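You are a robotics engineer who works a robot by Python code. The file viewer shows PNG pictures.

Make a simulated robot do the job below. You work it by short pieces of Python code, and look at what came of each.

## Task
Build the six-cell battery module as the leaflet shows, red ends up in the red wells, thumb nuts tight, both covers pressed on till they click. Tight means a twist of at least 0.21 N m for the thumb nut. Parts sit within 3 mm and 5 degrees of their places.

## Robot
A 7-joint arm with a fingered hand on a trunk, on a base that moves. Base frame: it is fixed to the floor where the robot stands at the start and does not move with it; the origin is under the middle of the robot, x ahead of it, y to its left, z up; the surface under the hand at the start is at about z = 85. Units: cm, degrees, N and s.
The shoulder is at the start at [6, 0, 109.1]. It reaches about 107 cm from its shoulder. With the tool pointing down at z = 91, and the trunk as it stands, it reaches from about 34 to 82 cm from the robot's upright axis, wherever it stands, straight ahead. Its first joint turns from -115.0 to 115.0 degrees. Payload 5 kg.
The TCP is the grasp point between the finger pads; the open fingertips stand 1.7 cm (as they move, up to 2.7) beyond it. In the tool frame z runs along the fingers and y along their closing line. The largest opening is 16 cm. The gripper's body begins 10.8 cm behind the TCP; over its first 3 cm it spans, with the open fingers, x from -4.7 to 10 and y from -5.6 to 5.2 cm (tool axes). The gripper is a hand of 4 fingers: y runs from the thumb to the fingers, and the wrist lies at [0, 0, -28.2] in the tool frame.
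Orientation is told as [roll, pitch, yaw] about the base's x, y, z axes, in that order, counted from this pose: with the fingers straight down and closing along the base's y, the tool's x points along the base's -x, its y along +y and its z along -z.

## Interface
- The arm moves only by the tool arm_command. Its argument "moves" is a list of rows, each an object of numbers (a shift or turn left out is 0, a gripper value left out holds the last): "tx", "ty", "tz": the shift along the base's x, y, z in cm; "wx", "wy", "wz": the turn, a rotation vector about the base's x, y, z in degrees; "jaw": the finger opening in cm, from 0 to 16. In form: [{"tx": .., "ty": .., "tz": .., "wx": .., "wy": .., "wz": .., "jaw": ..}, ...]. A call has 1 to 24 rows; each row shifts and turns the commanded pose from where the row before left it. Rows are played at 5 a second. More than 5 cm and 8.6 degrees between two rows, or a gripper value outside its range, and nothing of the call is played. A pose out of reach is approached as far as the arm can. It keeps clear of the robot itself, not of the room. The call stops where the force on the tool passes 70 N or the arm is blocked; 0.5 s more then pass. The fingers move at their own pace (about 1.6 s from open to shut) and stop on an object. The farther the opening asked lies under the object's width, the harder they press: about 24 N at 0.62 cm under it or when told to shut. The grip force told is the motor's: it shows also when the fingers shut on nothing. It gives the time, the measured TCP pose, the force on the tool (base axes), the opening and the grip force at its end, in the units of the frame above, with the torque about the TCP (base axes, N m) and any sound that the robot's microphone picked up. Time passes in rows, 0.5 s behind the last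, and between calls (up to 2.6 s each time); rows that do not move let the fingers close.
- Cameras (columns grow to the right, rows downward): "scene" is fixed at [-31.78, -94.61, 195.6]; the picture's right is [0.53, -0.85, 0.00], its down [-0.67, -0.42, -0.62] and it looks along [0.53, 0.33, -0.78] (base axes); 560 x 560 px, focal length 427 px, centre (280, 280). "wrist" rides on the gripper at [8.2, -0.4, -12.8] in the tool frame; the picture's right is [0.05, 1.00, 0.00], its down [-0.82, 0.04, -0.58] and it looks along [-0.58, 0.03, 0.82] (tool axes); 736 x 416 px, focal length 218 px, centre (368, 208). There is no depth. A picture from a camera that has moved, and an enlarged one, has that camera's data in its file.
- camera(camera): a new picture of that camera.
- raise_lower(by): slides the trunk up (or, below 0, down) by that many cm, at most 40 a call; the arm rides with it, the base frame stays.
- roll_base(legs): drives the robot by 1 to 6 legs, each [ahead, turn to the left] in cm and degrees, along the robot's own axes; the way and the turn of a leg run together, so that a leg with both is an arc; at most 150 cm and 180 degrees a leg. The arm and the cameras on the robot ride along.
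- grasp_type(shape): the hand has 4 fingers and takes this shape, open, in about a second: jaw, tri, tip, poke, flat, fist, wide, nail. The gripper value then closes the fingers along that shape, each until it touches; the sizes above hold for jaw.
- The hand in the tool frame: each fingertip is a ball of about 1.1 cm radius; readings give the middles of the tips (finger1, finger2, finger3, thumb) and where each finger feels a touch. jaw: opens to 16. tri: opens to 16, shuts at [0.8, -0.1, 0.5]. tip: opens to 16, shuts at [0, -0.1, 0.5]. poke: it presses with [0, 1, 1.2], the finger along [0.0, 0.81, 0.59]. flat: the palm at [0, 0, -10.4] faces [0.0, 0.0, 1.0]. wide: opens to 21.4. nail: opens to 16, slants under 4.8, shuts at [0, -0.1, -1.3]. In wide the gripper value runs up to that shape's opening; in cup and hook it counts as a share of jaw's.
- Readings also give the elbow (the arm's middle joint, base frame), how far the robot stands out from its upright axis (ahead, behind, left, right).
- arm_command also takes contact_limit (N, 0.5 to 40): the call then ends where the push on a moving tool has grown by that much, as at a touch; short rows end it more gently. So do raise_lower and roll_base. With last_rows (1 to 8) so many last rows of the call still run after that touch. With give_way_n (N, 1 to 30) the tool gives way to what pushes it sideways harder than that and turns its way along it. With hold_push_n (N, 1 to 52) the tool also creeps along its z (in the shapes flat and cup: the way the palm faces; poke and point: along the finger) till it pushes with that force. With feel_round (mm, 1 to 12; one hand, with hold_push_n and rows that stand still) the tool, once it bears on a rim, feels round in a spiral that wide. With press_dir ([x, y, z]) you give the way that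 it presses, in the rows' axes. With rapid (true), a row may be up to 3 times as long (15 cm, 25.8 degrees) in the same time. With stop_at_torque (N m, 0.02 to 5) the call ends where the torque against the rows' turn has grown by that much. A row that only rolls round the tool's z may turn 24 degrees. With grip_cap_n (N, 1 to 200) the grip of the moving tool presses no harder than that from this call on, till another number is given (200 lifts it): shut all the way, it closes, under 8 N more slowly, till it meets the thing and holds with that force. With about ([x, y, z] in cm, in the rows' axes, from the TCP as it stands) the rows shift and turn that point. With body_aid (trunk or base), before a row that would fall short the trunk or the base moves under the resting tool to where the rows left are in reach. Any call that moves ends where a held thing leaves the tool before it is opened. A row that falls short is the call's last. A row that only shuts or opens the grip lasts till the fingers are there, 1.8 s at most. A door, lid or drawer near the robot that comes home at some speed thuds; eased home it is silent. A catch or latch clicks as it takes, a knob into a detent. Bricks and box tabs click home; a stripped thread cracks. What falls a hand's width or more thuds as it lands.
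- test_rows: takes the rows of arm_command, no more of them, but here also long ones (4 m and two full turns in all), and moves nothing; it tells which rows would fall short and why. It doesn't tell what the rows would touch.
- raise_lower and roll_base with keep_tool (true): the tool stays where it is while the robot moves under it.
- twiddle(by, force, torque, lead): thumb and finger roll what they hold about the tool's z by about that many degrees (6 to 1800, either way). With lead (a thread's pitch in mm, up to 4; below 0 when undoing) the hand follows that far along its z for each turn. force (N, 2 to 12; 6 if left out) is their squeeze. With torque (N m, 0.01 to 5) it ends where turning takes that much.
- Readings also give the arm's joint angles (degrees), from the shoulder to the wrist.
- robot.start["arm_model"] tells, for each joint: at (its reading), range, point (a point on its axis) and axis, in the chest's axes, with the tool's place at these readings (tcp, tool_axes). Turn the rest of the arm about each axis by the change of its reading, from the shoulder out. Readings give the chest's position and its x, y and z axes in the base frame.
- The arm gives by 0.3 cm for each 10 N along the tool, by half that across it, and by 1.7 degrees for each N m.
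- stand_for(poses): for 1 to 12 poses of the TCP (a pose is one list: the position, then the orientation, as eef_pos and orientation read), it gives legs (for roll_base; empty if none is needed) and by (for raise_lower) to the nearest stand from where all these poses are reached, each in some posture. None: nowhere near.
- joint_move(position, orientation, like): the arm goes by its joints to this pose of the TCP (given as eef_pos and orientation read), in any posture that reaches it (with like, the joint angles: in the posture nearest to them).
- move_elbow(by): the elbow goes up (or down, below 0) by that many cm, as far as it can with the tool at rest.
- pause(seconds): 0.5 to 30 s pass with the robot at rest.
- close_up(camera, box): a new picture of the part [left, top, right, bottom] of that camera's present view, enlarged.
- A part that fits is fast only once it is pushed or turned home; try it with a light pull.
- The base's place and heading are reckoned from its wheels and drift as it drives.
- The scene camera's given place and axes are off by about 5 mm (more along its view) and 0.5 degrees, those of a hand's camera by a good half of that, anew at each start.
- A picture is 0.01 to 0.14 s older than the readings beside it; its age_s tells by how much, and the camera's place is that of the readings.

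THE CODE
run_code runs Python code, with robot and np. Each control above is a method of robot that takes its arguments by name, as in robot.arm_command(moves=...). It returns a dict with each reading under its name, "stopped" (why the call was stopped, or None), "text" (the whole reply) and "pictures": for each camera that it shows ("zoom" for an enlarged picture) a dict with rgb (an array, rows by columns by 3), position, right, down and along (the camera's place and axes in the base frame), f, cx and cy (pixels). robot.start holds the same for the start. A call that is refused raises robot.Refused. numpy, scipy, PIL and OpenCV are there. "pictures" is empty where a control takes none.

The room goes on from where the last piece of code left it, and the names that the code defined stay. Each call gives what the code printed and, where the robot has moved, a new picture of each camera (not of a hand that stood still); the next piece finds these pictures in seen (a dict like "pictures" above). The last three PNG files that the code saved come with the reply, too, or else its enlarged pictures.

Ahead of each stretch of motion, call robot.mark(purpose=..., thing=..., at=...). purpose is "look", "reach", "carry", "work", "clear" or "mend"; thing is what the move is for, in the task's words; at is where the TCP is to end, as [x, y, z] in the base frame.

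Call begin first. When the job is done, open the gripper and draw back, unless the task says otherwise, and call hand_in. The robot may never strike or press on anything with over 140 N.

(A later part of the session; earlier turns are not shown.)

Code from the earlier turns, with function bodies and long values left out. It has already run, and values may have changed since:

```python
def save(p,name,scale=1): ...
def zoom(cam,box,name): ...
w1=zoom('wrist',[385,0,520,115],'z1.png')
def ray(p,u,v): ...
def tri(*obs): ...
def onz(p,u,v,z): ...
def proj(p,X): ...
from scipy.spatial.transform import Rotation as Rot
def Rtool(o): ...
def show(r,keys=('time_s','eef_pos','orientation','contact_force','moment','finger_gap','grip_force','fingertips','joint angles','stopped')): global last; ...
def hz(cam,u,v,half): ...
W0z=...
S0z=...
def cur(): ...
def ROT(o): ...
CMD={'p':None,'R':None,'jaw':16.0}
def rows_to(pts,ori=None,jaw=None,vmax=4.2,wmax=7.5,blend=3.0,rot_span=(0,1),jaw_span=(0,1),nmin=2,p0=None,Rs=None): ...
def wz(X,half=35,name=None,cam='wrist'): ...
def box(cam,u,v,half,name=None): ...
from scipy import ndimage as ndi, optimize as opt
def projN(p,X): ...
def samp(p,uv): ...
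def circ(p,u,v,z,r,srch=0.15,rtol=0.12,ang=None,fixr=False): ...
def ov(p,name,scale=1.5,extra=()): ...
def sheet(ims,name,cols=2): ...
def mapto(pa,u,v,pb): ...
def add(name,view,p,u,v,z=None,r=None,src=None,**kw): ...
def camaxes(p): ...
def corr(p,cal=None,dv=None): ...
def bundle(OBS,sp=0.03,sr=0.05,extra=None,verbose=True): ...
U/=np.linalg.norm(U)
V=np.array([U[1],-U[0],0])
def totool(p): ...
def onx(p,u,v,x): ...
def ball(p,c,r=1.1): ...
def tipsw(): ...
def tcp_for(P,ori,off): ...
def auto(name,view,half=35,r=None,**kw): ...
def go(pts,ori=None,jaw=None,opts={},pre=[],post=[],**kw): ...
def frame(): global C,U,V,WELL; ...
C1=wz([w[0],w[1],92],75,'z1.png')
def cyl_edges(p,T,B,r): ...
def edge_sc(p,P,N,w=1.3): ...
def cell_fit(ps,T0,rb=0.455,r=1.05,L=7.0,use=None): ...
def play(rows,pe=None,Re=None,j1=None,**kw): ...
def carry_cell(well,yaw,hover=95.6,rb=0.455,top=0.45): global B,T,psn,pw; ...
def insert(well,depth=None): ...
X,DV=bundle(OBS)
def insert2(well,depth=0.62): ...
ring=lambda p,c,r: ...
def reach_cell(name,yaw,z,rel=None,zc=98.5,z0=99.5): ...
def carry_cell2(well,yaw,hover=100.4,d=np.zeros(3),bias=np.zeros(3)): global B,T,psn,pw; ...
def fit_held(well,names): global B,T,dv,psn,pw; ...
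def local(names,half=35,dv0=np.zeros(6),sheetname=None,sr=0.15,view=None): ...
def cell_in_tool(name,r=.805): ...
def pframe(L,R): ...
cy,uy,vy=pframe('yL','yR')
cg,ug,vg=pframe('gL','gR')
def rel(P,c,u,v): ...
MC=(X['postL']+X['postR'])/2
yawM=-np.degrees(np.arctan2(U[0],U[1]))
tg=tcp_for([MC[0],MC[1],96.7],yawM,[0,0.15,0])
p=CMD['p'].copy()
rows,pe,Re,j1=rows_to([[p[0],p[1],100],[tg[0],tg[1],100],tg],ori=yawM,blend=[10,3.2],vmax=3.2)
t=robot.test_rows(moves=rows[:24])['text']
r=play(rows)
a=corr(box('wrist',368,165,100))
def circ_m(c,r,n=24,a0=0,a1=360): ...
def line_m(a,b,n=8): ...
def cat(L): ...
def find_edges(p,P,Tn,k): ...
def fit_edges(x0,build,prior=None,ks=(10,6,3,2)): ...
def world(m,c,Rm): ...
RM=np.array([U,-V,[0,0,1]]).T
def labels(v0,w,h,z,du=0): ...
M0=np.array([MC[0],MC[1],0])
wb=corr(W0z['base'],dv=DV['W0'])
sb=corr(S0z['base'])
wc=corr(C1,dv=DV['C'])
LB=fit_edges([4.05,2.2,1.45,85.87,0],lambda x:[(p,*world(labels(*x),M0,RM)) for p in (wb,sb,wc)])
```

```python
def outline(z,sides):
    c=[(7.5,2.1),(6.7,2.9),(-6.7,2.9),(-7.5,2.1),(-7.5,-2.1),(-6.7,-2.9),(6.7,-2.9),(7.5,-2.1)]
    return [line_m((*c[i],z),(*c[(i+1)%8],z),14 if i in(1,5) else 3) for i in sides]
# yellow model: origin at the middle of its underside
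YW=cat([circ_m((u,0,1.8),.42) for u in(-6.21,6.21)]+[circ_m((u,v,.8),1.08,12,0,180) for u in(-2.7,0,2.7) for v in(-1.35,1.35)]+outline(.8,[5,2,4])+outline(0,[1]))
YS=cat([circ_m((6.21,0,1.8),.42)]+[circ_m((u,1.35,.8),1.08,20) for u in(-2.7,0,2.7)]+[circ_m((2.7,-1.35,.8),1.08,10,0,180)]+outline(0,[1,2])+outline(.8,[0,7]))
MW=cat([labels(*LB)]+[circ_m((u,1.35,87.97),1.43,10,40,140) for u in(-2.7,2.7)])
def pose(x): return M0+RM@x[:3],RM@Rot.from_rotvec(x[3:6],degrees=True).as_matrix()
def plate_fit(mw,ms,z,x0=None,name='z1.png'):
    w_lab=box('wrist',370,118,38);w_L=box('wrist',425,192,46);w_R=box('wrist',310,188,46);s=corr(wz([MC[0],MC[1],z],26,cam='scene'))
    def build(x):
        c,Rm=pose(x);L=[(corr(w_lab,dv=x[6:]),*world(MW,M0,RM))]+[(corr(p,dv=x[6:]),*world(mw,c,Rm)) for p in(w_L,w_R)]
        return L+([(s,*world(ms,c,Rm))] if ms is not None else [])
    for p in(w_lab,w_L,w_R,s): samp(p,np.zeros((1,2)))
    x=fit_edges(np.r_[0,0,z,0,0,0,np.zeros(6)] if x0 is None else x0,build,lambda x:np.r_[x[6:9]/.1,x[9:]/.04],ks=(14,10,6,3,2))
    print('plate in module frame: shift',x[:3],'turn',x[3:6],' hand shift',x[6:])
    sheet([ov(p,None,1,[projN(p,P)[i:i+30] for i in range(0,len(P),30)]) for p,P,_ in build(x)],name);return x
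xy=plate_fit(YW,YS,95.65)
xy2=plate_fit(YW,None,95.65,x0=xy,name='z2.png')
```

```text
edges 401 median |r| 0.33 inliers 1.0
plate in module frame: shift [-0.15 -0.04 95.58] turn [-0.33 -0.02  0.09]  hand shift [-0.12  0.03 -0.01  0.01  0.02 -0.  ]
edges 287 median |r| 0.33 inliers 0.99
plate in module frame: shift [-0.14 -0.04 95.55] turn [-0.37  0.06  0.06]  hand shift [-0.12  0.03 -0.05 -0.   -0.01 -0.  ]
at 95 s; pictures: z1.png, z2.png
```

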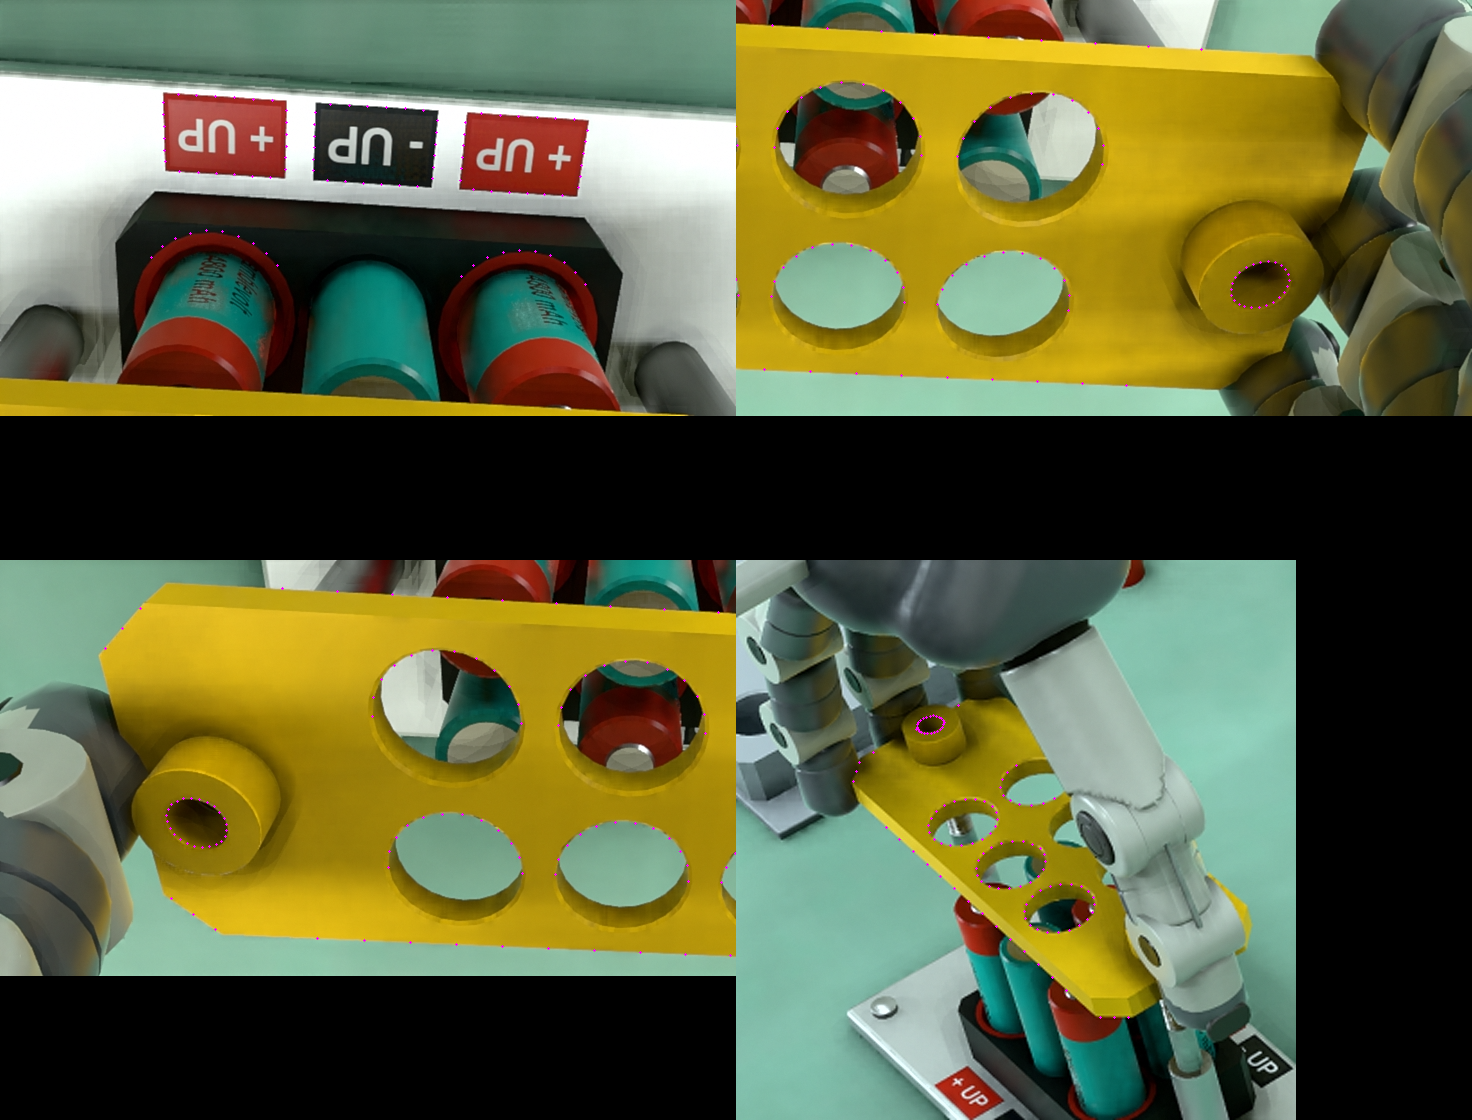

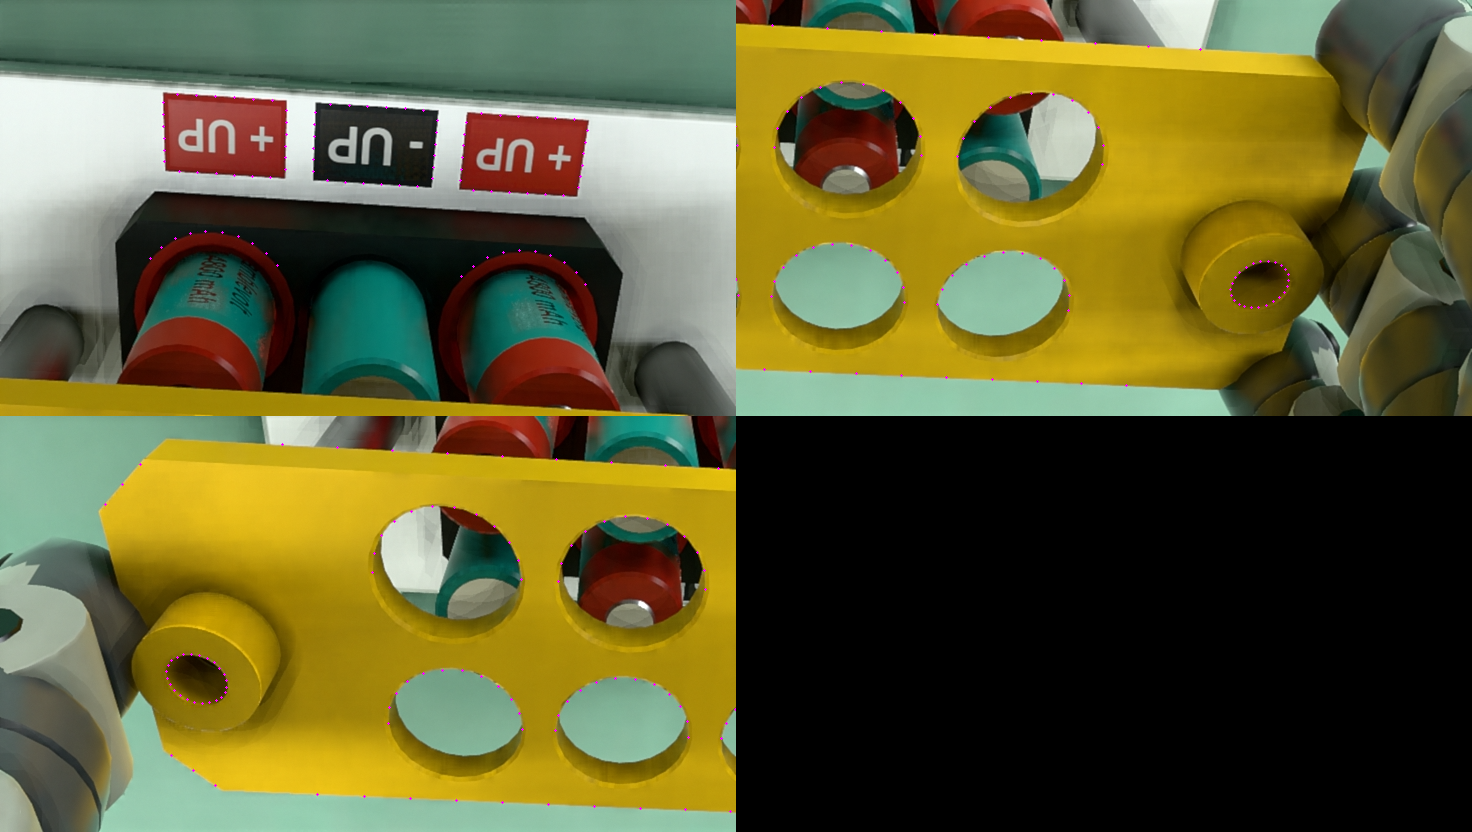

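```python
p=CMD['p'].copy();d=RM@np.array([0.15,0.04,0]);zt=last['eef_pos'][2]
Rn=Rot.from_rotvec(RM@np.array([.3,0,-.08]),degrees=True)*CMD['R']
r=go([p+d+[0,0,-.45],p+d+[0,0,-4.8]],ori=Rn,rot_span=(0,.12),vmax=0.4,blend=0.2,opts=dict(contact_limit=8))
zb=95.57+r['eef_pos'][2]-zt;print('underside at',zb)
a=corr(box('wrist',368,175,85));ov(a,'z1.png',1.5)
b=wz(MC-[0,0,3],26,'z2.png',cam='scene')
```

```text
time_s: 98.5; eef_pos: [38.29, -2.96, 91.89]; orientation: [0.0, 0.1, -14.5]; contact_force: [1.1, 1.2, 1.0]; moment: [0.04, 0.0, -0.04]; finger_gap: 14.62; grip_force: 14.5; fingertips: [[2.99, 7.95, 0.8], [0.02, 8.42, 0.58], [-3.01, 8.03, 0.81], [0.0, -8.35, 0.52]]; joint angles: [9.0, 0.3, 3.8, 139.8, -12.1, 46.5, -92.9]; stopped: stopped in row 15: the force on the tool changed by as much as was asked; the commanded pose now lies on the row's line, as far along as the tool got
  >> touch: [[2.42, 7.25, 0.57], [0.02, 7.54, 0.43], [-2.46, 7.44, 0.53], [-0.05, -7.41, 0.24]]
  >> stopped in row 15: the force on the tool changed by as much as was asked; the commanded pose now lies on the row's line, as far along as the tool got
   err [ 0.02 -0.02 -0.01] [-0.05 -0.19  0.14]
underside at 90.84999999999998
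at 98 s; pictures: scene, wrist, z1.png, z2.png
```

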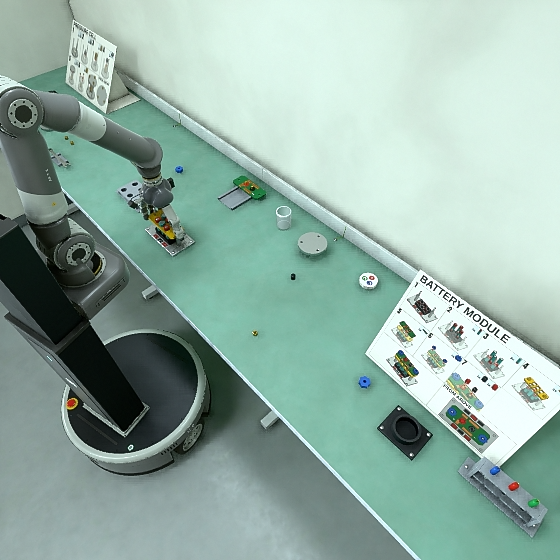

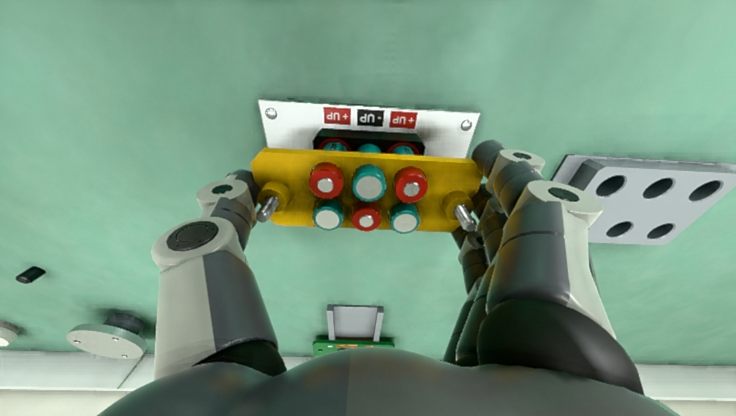

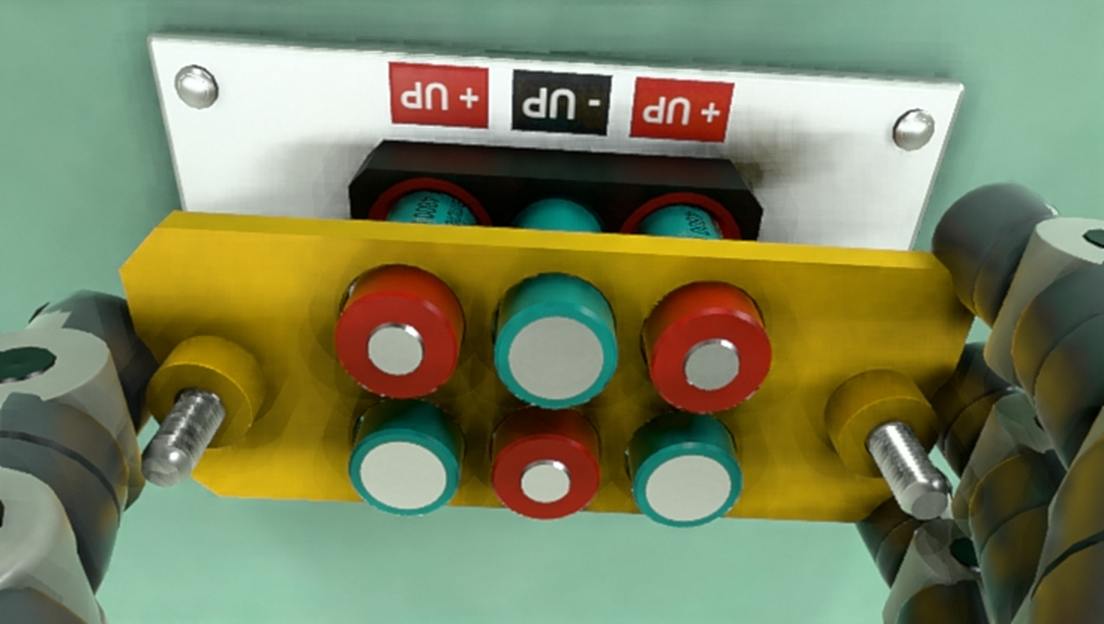

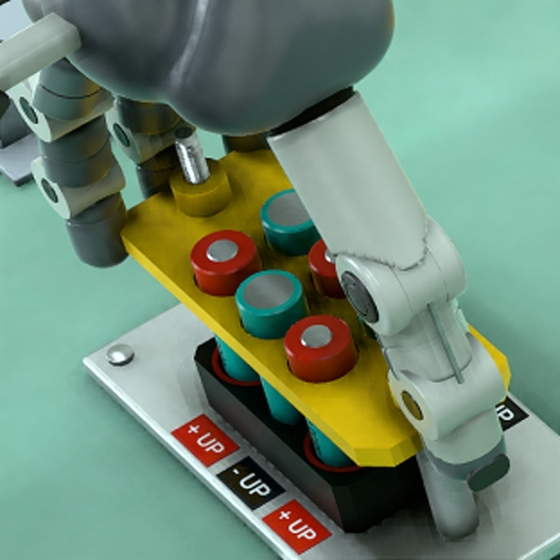

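```python
robot.mark(purpose='clear',thing='yellow spacer plate',at=[float(CMD['p'][0]),float(CMD['p'][1]),98])
r=play([dict(jaw=16)])
YW2=cat([circ_m((u,0,1.8),1.0,10,30,150) for u in(-6.21,6.21)]+outline(.8,[5,2,4])+outline(0,[1]))
xy=plate_fit(YW2,cat(outline(0,[1,2])+outline(.8,[0,7,1])),90.95,name='z3.png')
p=CMD['p'].copy();yawG=-15.6
robot.mark(purpose='reach',thing='green board',at=[float(cg[0]),float(cg[1]),87.15])
rows,pe,Re,j1=rows_to([[p[0],p[1],99.5],[cg[0],cg[1],97],[cg[0],cg[1],91.0]],ori=yawG,blend=[3.5,5],vmax=3.6)
t=robot.test_rows(moves=rows[:24]+[dict(tz=-4)])['text'];print(len(rows),t.split('\n')[0]);assert 'every row' in t
r=play(rows);print(np.array(r['eef_pos'])-pe)
dv=local(['gL','gR'],sheetname='z2.png',sr=.05)
a=corr(box('wrist',368,175,85),dv=dv);ov(a,'z1.png',1.5)
```

```text
time_s: 99.8; eef_pos: [38.25, -3.1, 92.03]; orientation: [0.0, 0.1, -14.4]; contact_force: [0.2, 0.1, 0.3]; moment: [0.02, -0.02, 0.03]; finger_gap: 15.93; grip_force: 0.0; fingertips: [[3.05, 8.91, 0.7], [-0.06, 9.03, 0.6], [-3.0, 9.08, 0.63], [-0.01, -9.21, 0.44]]; joint angles: [9.1, 0.3, 3.6, 139.8, -12.1, 46.4, -93.2]; stopped: None
edges 170 median |r| 0.31 inliers 0.91
plate in module frame: shift [-0.06  0.11 91.18] turn [ 1.55 -0.57  0.26]  hand shift [-0.08  0.18 -0.01  0.01  0.   -0.01]
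16 every row is in reach
time_s: 103.5; eef_pos: [74.04, -13.06, 91.25]; orientation: [0.0, 0.0, -15.4]; contact_force: [-0.4, 0.0, -0.8]; moment: [-0.02, 0.02, -0.02]; finger_gap: 15.93; grip_force: 0.1; fingertips: [[3.04, 9.01, 0.74], [-0.06, 9.03, 0.6], [-2.98, 9.1, 0.59], [0.03, -9.28, 0.38]]; joint angles: [11.7, 48.8, 1.4, 65.0, -23.2, 78.1, -107.0]; stopped: None
[-0.29 -0.16  0.25]
hand shift [-0.02  0.27  0.03  0.   -0.   -0.  ] {'gL': 0.2, 'gR': 0.2}
at 103 s; pictures: scene, wrist, z3.png, z2.png, z1.png
```

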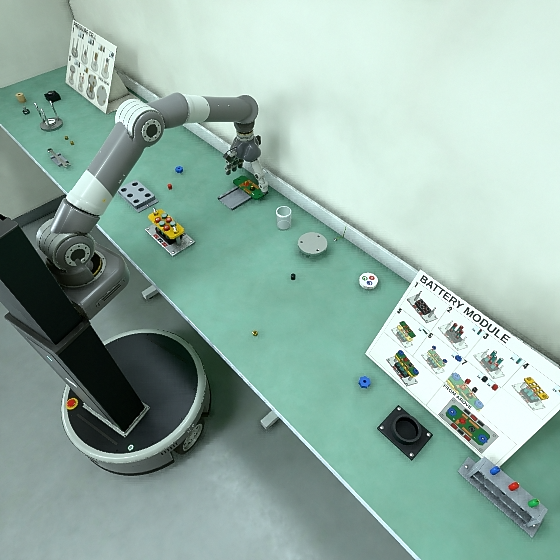

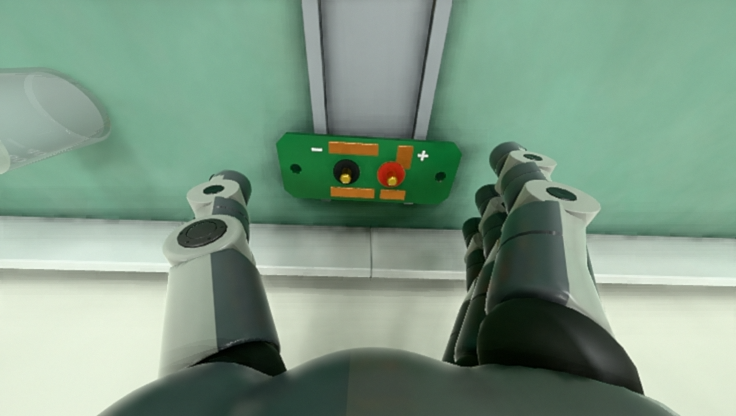

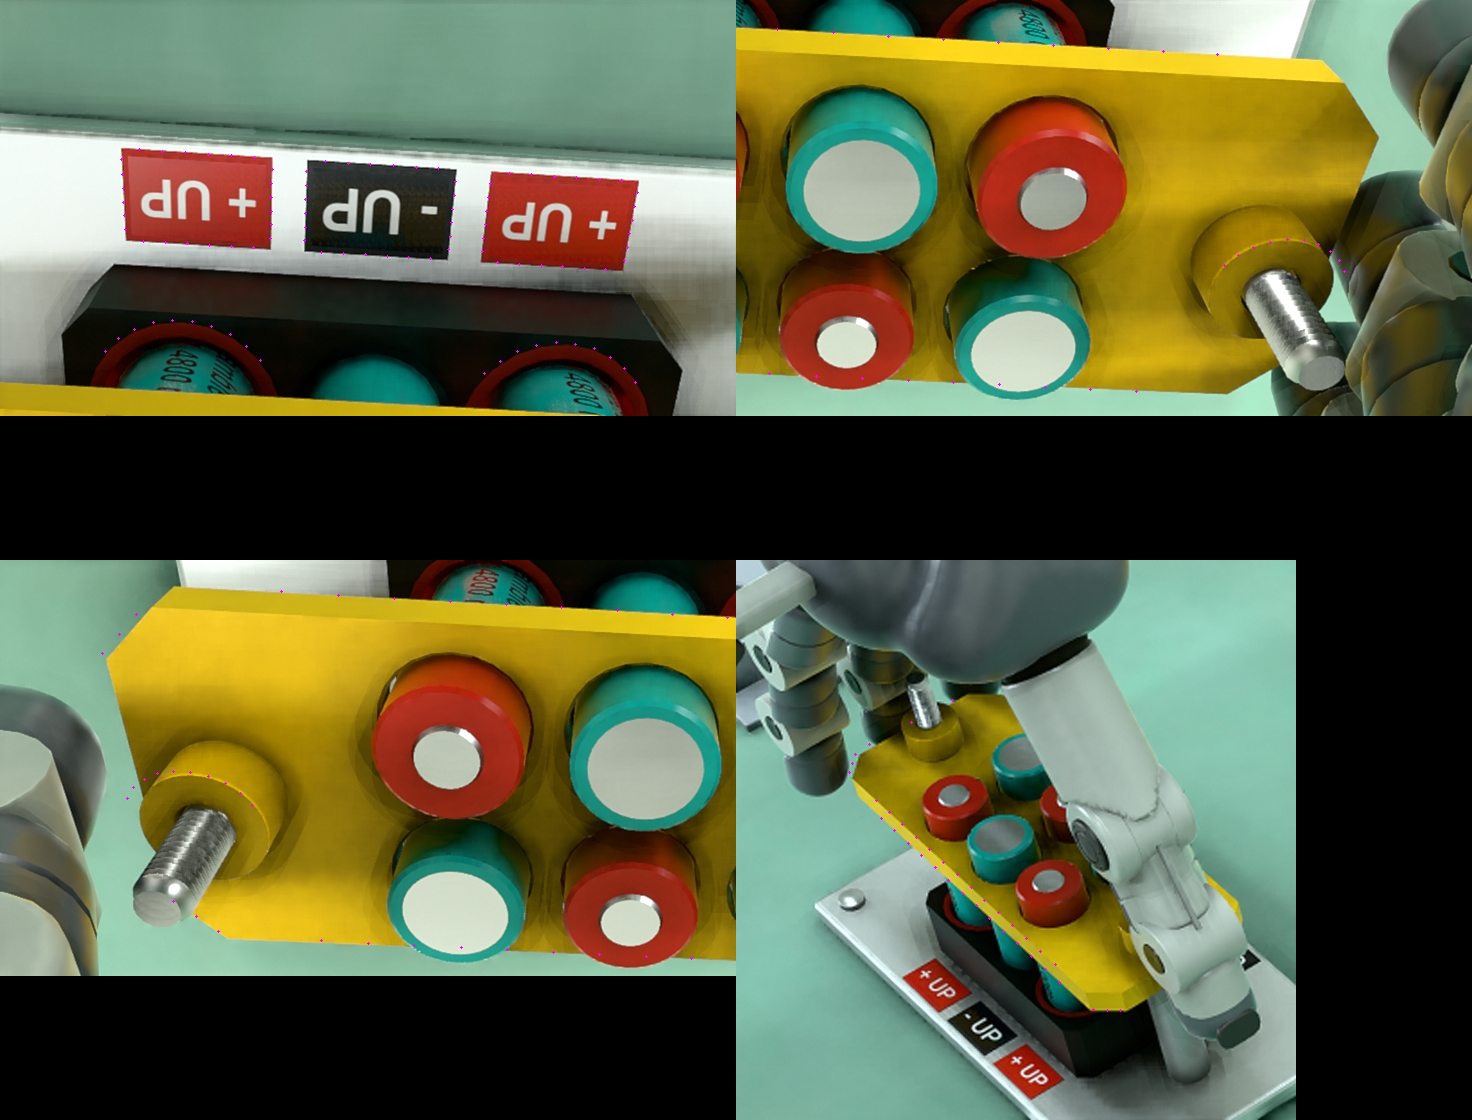

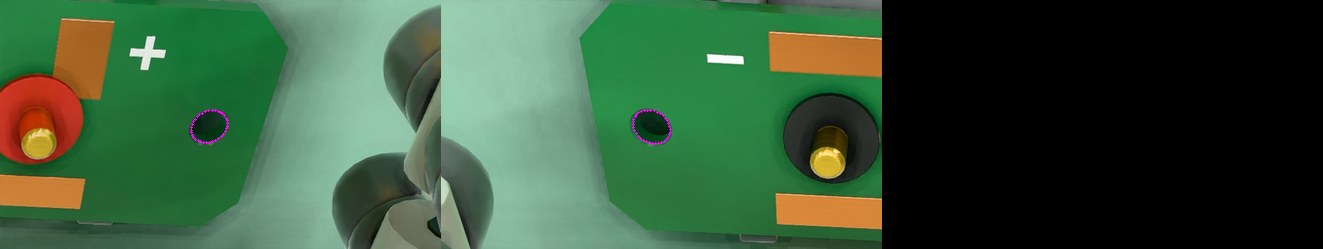

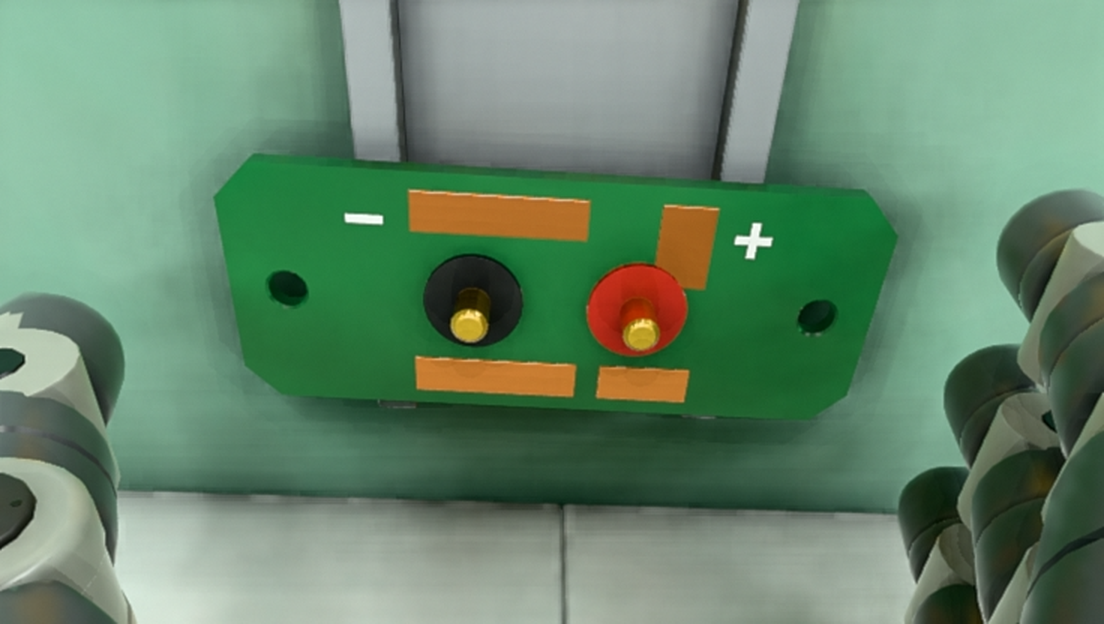

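```python
p=CMD['p'].copy();d=np.array([.22,-.08,0])
r=go([p+d+[0,0,-1],p+d+[0,0,-4.0]],vmax=0.6,blend=.5,opts=dict(contact_limit=5))
if not r['stopped']:
    r=play([dict(jaw=13.5)],grip_cap_n=15)
a=corr(box('wrist',368,195,95));ov(a,'z1.png',1.5)
s=corr(wz([MC[0],MC[1],91],22,cam='scene'))
YS2=cat(outline(0,[1,2,3])+outline(.8,[0,7,5,4,1]))
xs=fit_edges([90.95,0,0],lambda x:[(s,*world(YS2,*pose(np.r_[0,0,x[0],x[1],x[2],0])))],ks=(6,3,2));print('yellow underside z, tilt',xs)
ov(s,'z2.png',1.5,[projN(s,world(YS2,*pose(np.r_[0,0,xs[0],xs[1],xs[2],0]))[0])[i:i+30] for i in (0,30)])
```

```text
time_s: 105.9; eef_pos: [74.45, -13.17, 87.18]; orientation: [0.0, 0.0, -15.3]; contact_force: [0.1, 0.2, -0.6]; moment: [0.0, 0.0, 0.0]; finger_gap: 15.93; grip_force: 0.1; fingertips: [[3.04, 9.01, 0.74], [-0.06, 9.03, 0.6], [-2.98, 9.1, 0.59], [0.03, -9.28, 0.38]]; joint angles: [11.8, 51.9, 1.8, 65.3, -22.1, 73.9, -105.3]; stopped: None
   err [-0.1  -0.19  0.18] [-0.  -0.   0.3]
time_s: 107.0; eef_pos: [74.45, -13.16, 87.22]; orientation: [-0.1, 0.0, -15.4]; contact_force: [0.8, -0.6, 1.0]; moment: [-0.05, 0.02, 0.0]; finger_gap: 14.89; grip_force: 15.2; fingertips: [[3.0, 8.19, 0.79], [-0.01, 8.63, 0.63], [-3.01, 8.03, 0.78], [-0.01, -8.25, 0.58]]; joint angles: [11.7, 51.9, 1.7, 65.3, -22.2, 74.0, -105.2]; stopped: None
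  >> touch: [[2.37, 7.5, 0.51], [-0.05, 7.8, 0.46], [-2.39, 7.42, 0.61], [-0.02, -7.28, 0.48]]
edges 57 median |r| 0.1 inliers 1.0
yellow underside z, tilt [91.06 -0.24 -0.2 ]
at 107 s; pictures: scene, wrist, z1.png, z2.png
```

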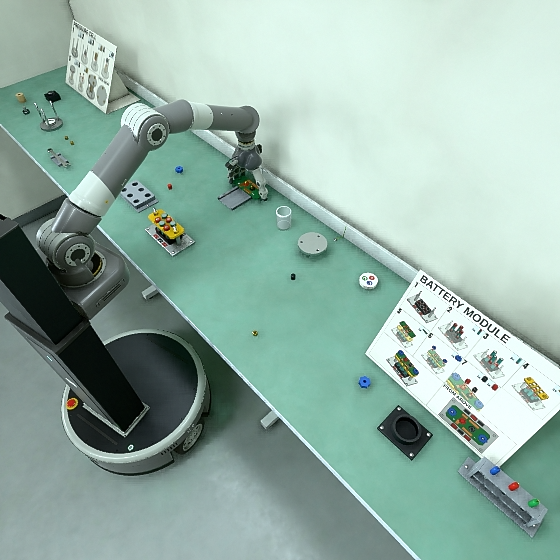

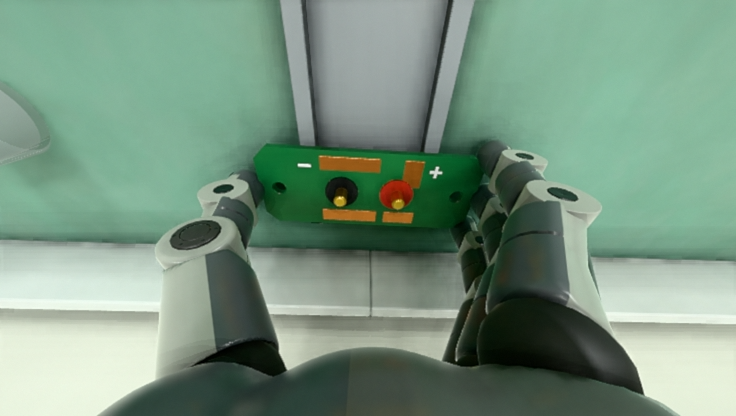

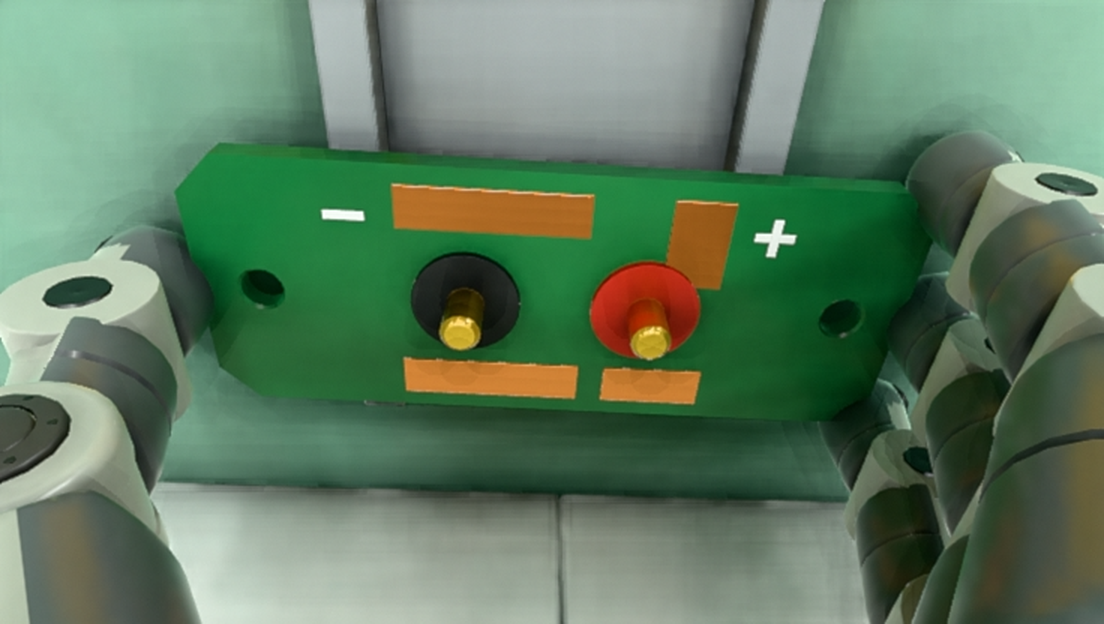

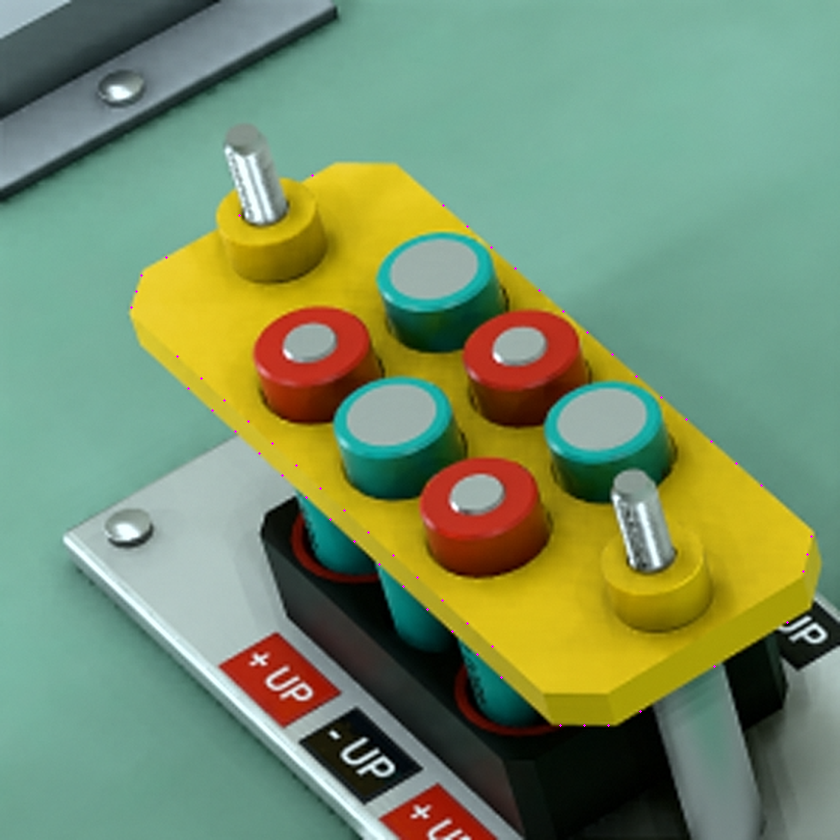

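```python
tg=tcp_for([MC[0],MC[1],96.6],yawM,[0,0.22,0])+RM@np.array([.12,.04,0]);p=CMD['p'].copy()
robot.mark(purpose='carry',thing='green board',at=[float(tg[0]),float(tg[1]),93.8])
rows,pe,Re,j1=rows_to([[p[0],p[1],100],[tg[0],tg[1],100],tg],ori=yawM,blend=[10,3.2],vmax=3.4)
t=robot.test_rows(moves=rows[:24])['text'];print(len(rows),t.split('\n')[0]);assert 'every row' in t
r=play(rows);print(np.array(r['eef_pos'])-pe)
GW=cat([circ_m((u,0,.6),.42) for u in(-6.21,6.21)]+[circ_m((u,0,.74),1.1,16,-20,200) for u in(-1.91,1.91)]+outline(.6,[5,2,4])+outline(0,[1]))
GS=cat([circ_m((6.21,0,.6),.42)]+outline(0,[1,2])+outline(.6,[0,7]))
xg=plate_fit(GW,GS,95.6)
```

```text
17 every row is in reach
time_s: 110.8; eef_pos: [38.11, -3.22, 96.52]; orientation: [-0.1, 0.2, -14.8]; contact_force: [-0.7, 0.5, -1.1]; moment: [0.0, 0.0, -0.01]; finger_gap: 14.56; grip_force: 14.9; fingertips: [[3.05, 8.07, 0.84], [-0.04, 8.48, 0.6], [-2.94, 7.91, 0.84], [0.08, -8.26, 0.51]]; joint angles: [10.1, -5.2, 4.4, 137.1, -14.4, 56.3, -96.3]; stopped: None
  >> touch: [[2.43, 7.44, 0.56], [-0.04, 7.64, 0.57], [-2.44, 7.37, 0.71], [0.0, -7.27, 0.43]]
[-0.13 -0.18 -0.08]
edges 195 median |r| 0.24 inliers 0.96
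plate in module frame: shift [-0.16  0.4  95.46] turn [ 2.71 -0.09 -0.46]  hand shift [-0.59  0.06 -0.21 -0.   -1.24  0.05]
at 111 s; pictures: scene, wrist, z1.png
```

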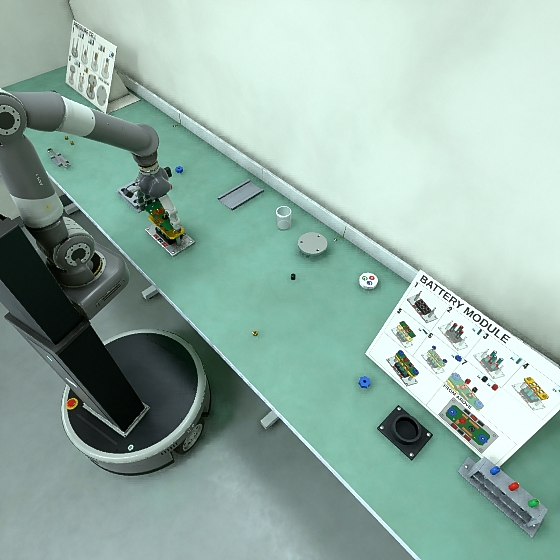

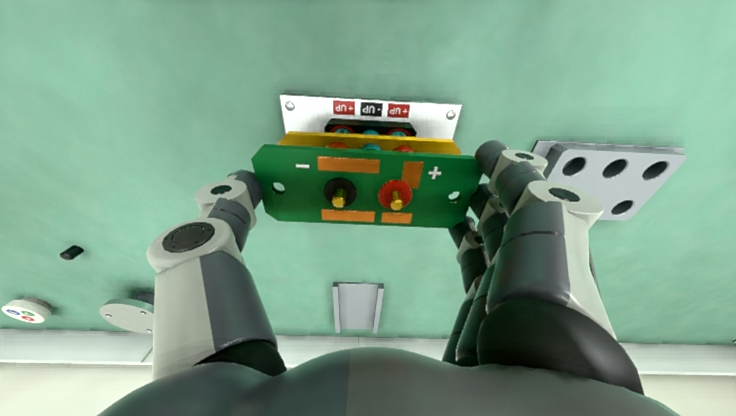

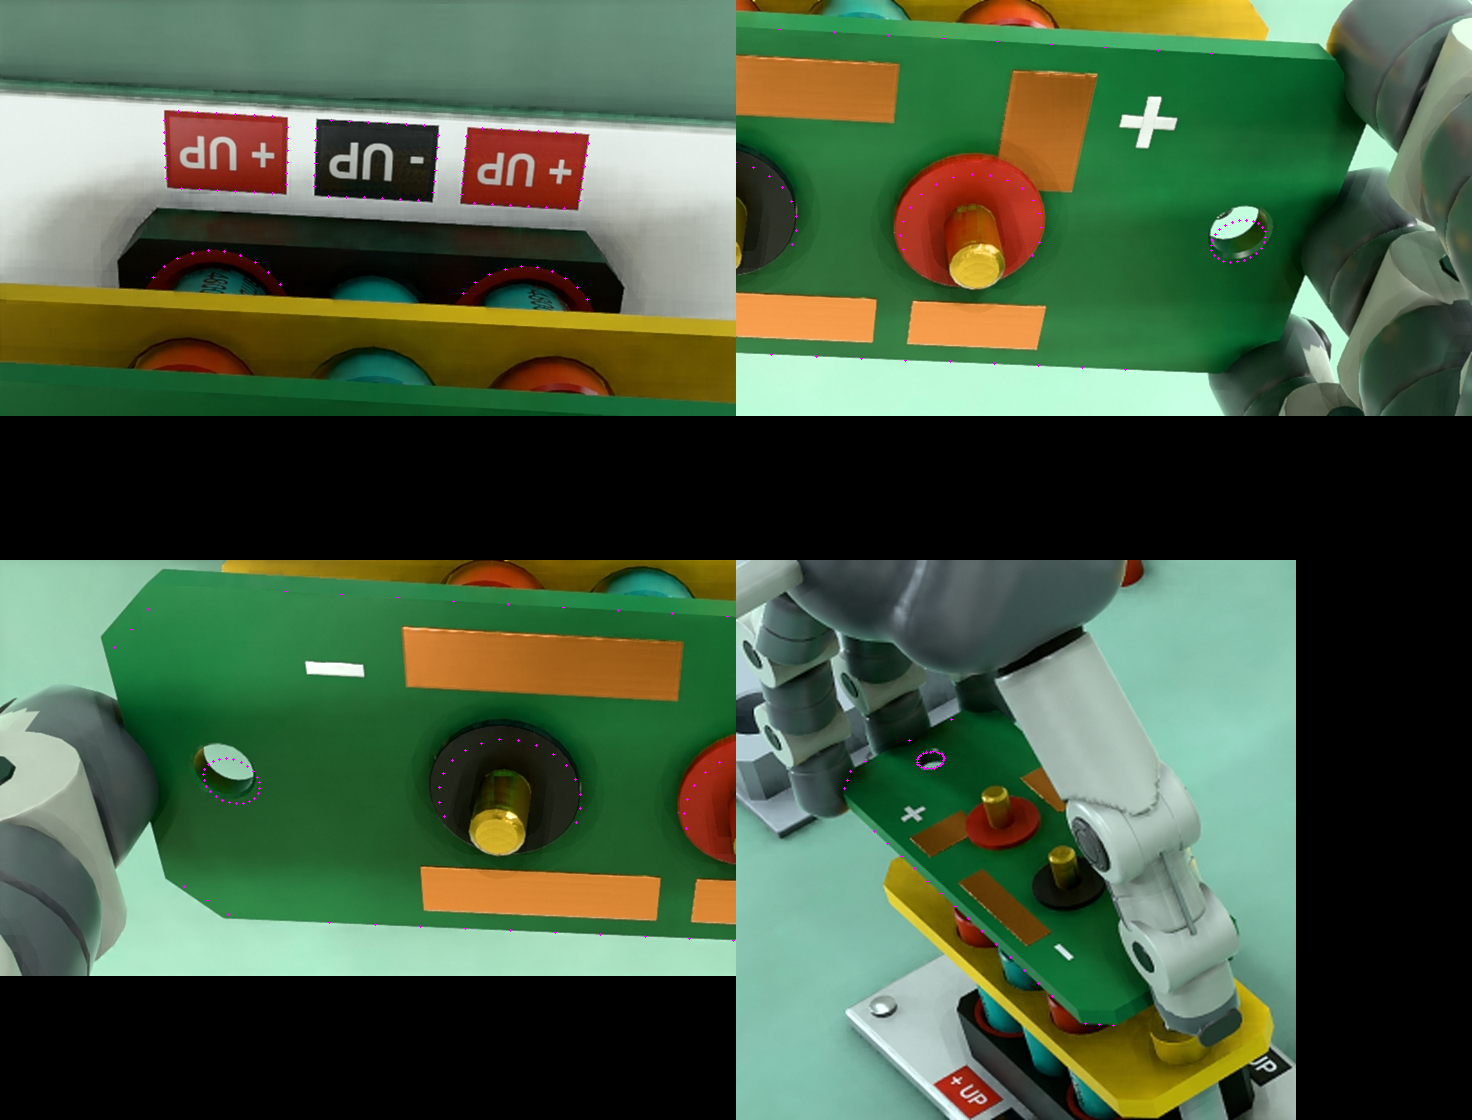

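```python
def plate_fit(mw,ms,z,x0=None,name='z1.png',ks=(12,8,5,3,2)):
    w_lab=box('wrist',370,118,38);w_L=box('wrist',425,192,46);w_R=box('wrist',310,188,46);s=corr(wz([MC[0],MC[1],z],26,cam='scene'))
    for p in(w_lab,w_L,w_R,s): samp(p,np.zeros((1,2)))
    h=fit_edges(np.zeros(3),lambda x:[(corr(w_lab,dv=np.r_[x,0,0,0]),*world(MW,M0,RM))],lambda x:x/.15,ks=(16,10,6,3,2))
    x0=np.r_[0,0,z,0,0,0] if x0 is None else x0[:6]
    def build(x):
        c,Rm=pose(x);dv=np.r_[x[6:9],0,0,0];L=[(corr(w_lab,dv=dv),*world(MW,M0,RM))]+[(corr(p,dv=dv),*world(mw,c,Rm)) for p in(w_L,w_R)]
        return L+([(s,*world(ms,c,Rm))] if ms is not None else [])
    x=fit_edges(np.r_[x0,h],build,lambda x:x[6:9]/.15,ks=ks)
    print('plate in module frame: shift',x[:3],'turn',x[3:6],' hand shift',x[6:])
    sheet([ov(p,None,1,[projN(p,P)[i:i+30] for i in range(0,len(P),30)]) for p,P,_ in build(x)],name);return x
GW=cat([circ_m((u,0,.6),.42) for u in(-6.21,6.21)]+[circ_m((u,0,.74),1.1,12,180,360) for u in(-1.91,1.91)]+outline(.6,[5,2,4])+outline(0,[1]))
xg=plate_fit(GW,GS,95.6,x0=np.array([-.2,.35,95.5,0,0,-.4]))
```

```text
edges 95 median |r| 0.27 inliers 0.98
edges 222 median |r| 0.35 inliers 0.95
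plate in module frame: shift [-0.15  0.39 95.51] turn [-0.07  0.65 -0.78]  hand shift [-0.1   0.07 -0.04]
at 111 s; pictures: z1.png
```

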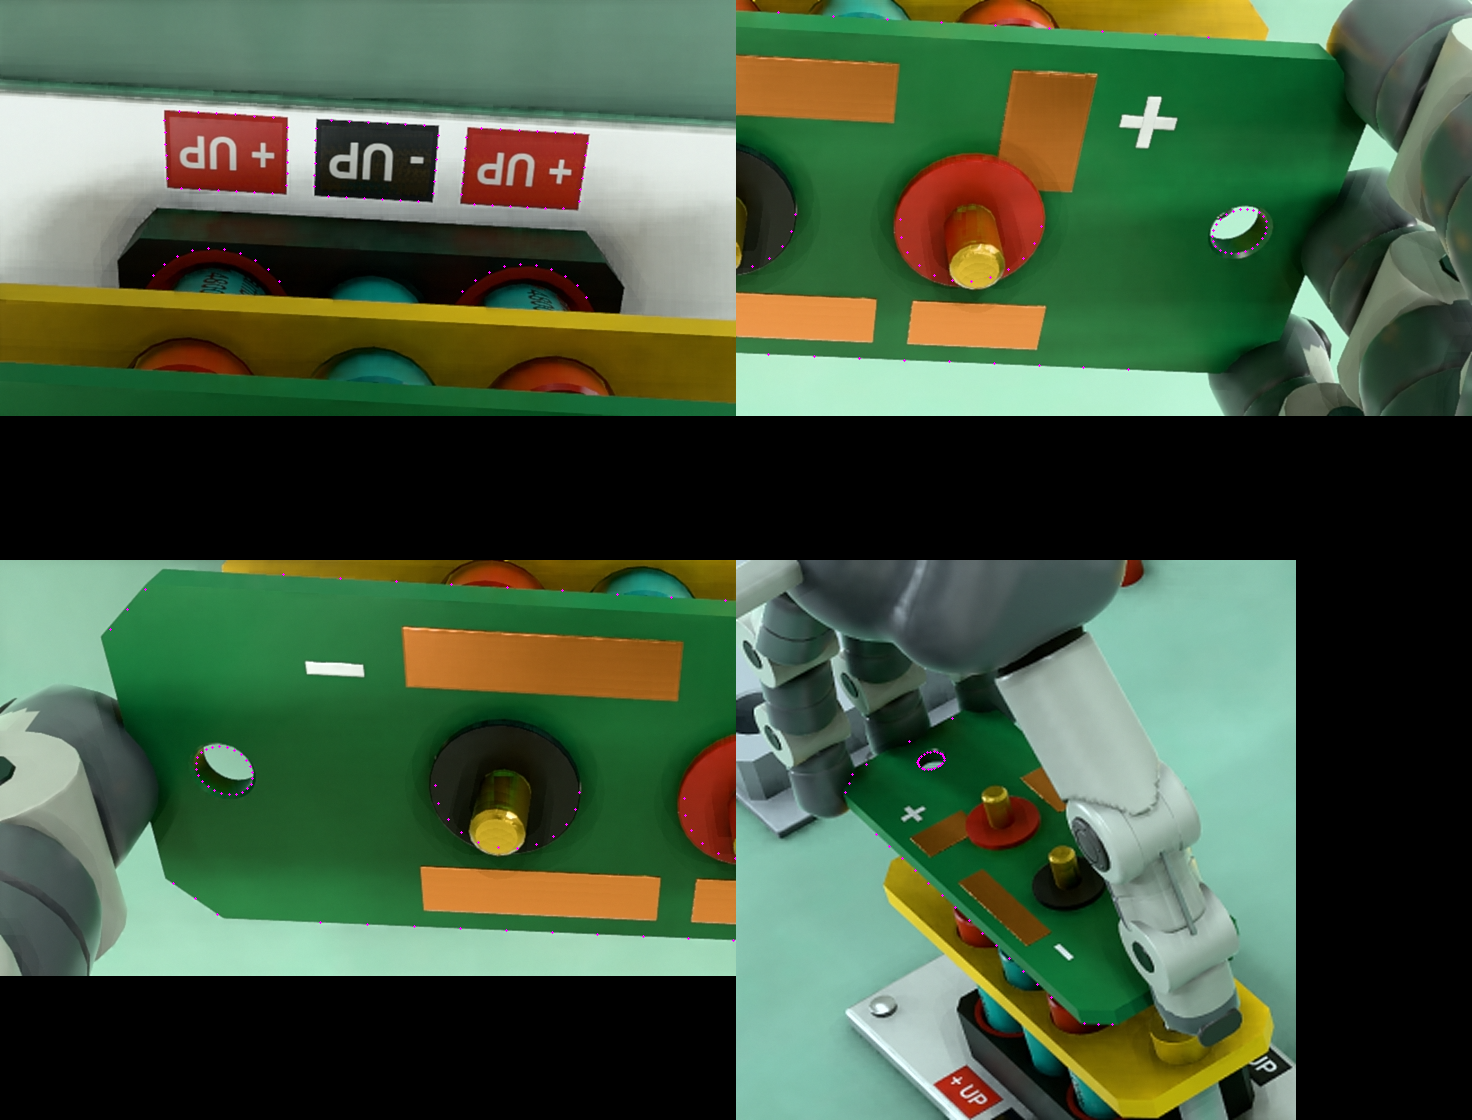

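```python
p=CMD['p'].copy();d=RM@np.array([0.09,-0.37,0]);zt=last['eef_pos'][2]
Rn=Rot.from_rotvec(RM@np.array([.05,-.55,.68]),degrees=True)*CMD['R']
r=go([p+d+[0,0,-.35],p+d+[0,0,-3.0]],ori=Rn,rot_span=(0,.15),vmax=0.3,blend=0.15,opts=dict(contact_limit=8))
zb=95.51+r['eef_pos'][2]-zt;print('underside at',zb)
a=corr(box('wrist',368,175,85));ov(a,'z1.png',1.5)
b=wz(MC-[0,0,3],26,'z2.png',cam='scene')
```

```text
time_s: 113.7; eef_pos: [38.51, -3.08, 93.74]; orientation: [0.6, 0.3, -14.1]; contact_force: [-0.8, 0.6, -0.2]; moment: [-0.12, 0.02, -0.06]; finger_gap: 14.56; grip_force: 15.2; fingertips: [[3.05, 8.07, 0.84], [-0.04, 8.48, 0.6], [-2.94, 7.91, 0.84], [0.08, -8.26, 0.51]]; joint angles: [10.0, -1.4, 4.0, 138.2, -12.3, 50.6, -96.0]; stopped: None
  >> touch: [[2.46, 7.49, 0.58], [-0.01, 7.65, 0.45], [-2.45, 7.24, 0.58], [-0.07, -7.32, 0.35]]
   err [-0.11 -0.03  0.14] [ 0.11  0.23 -0.22]
underside at 92.73
at 114 s; pictures: scene, wrist, z1.png, z2.png
```

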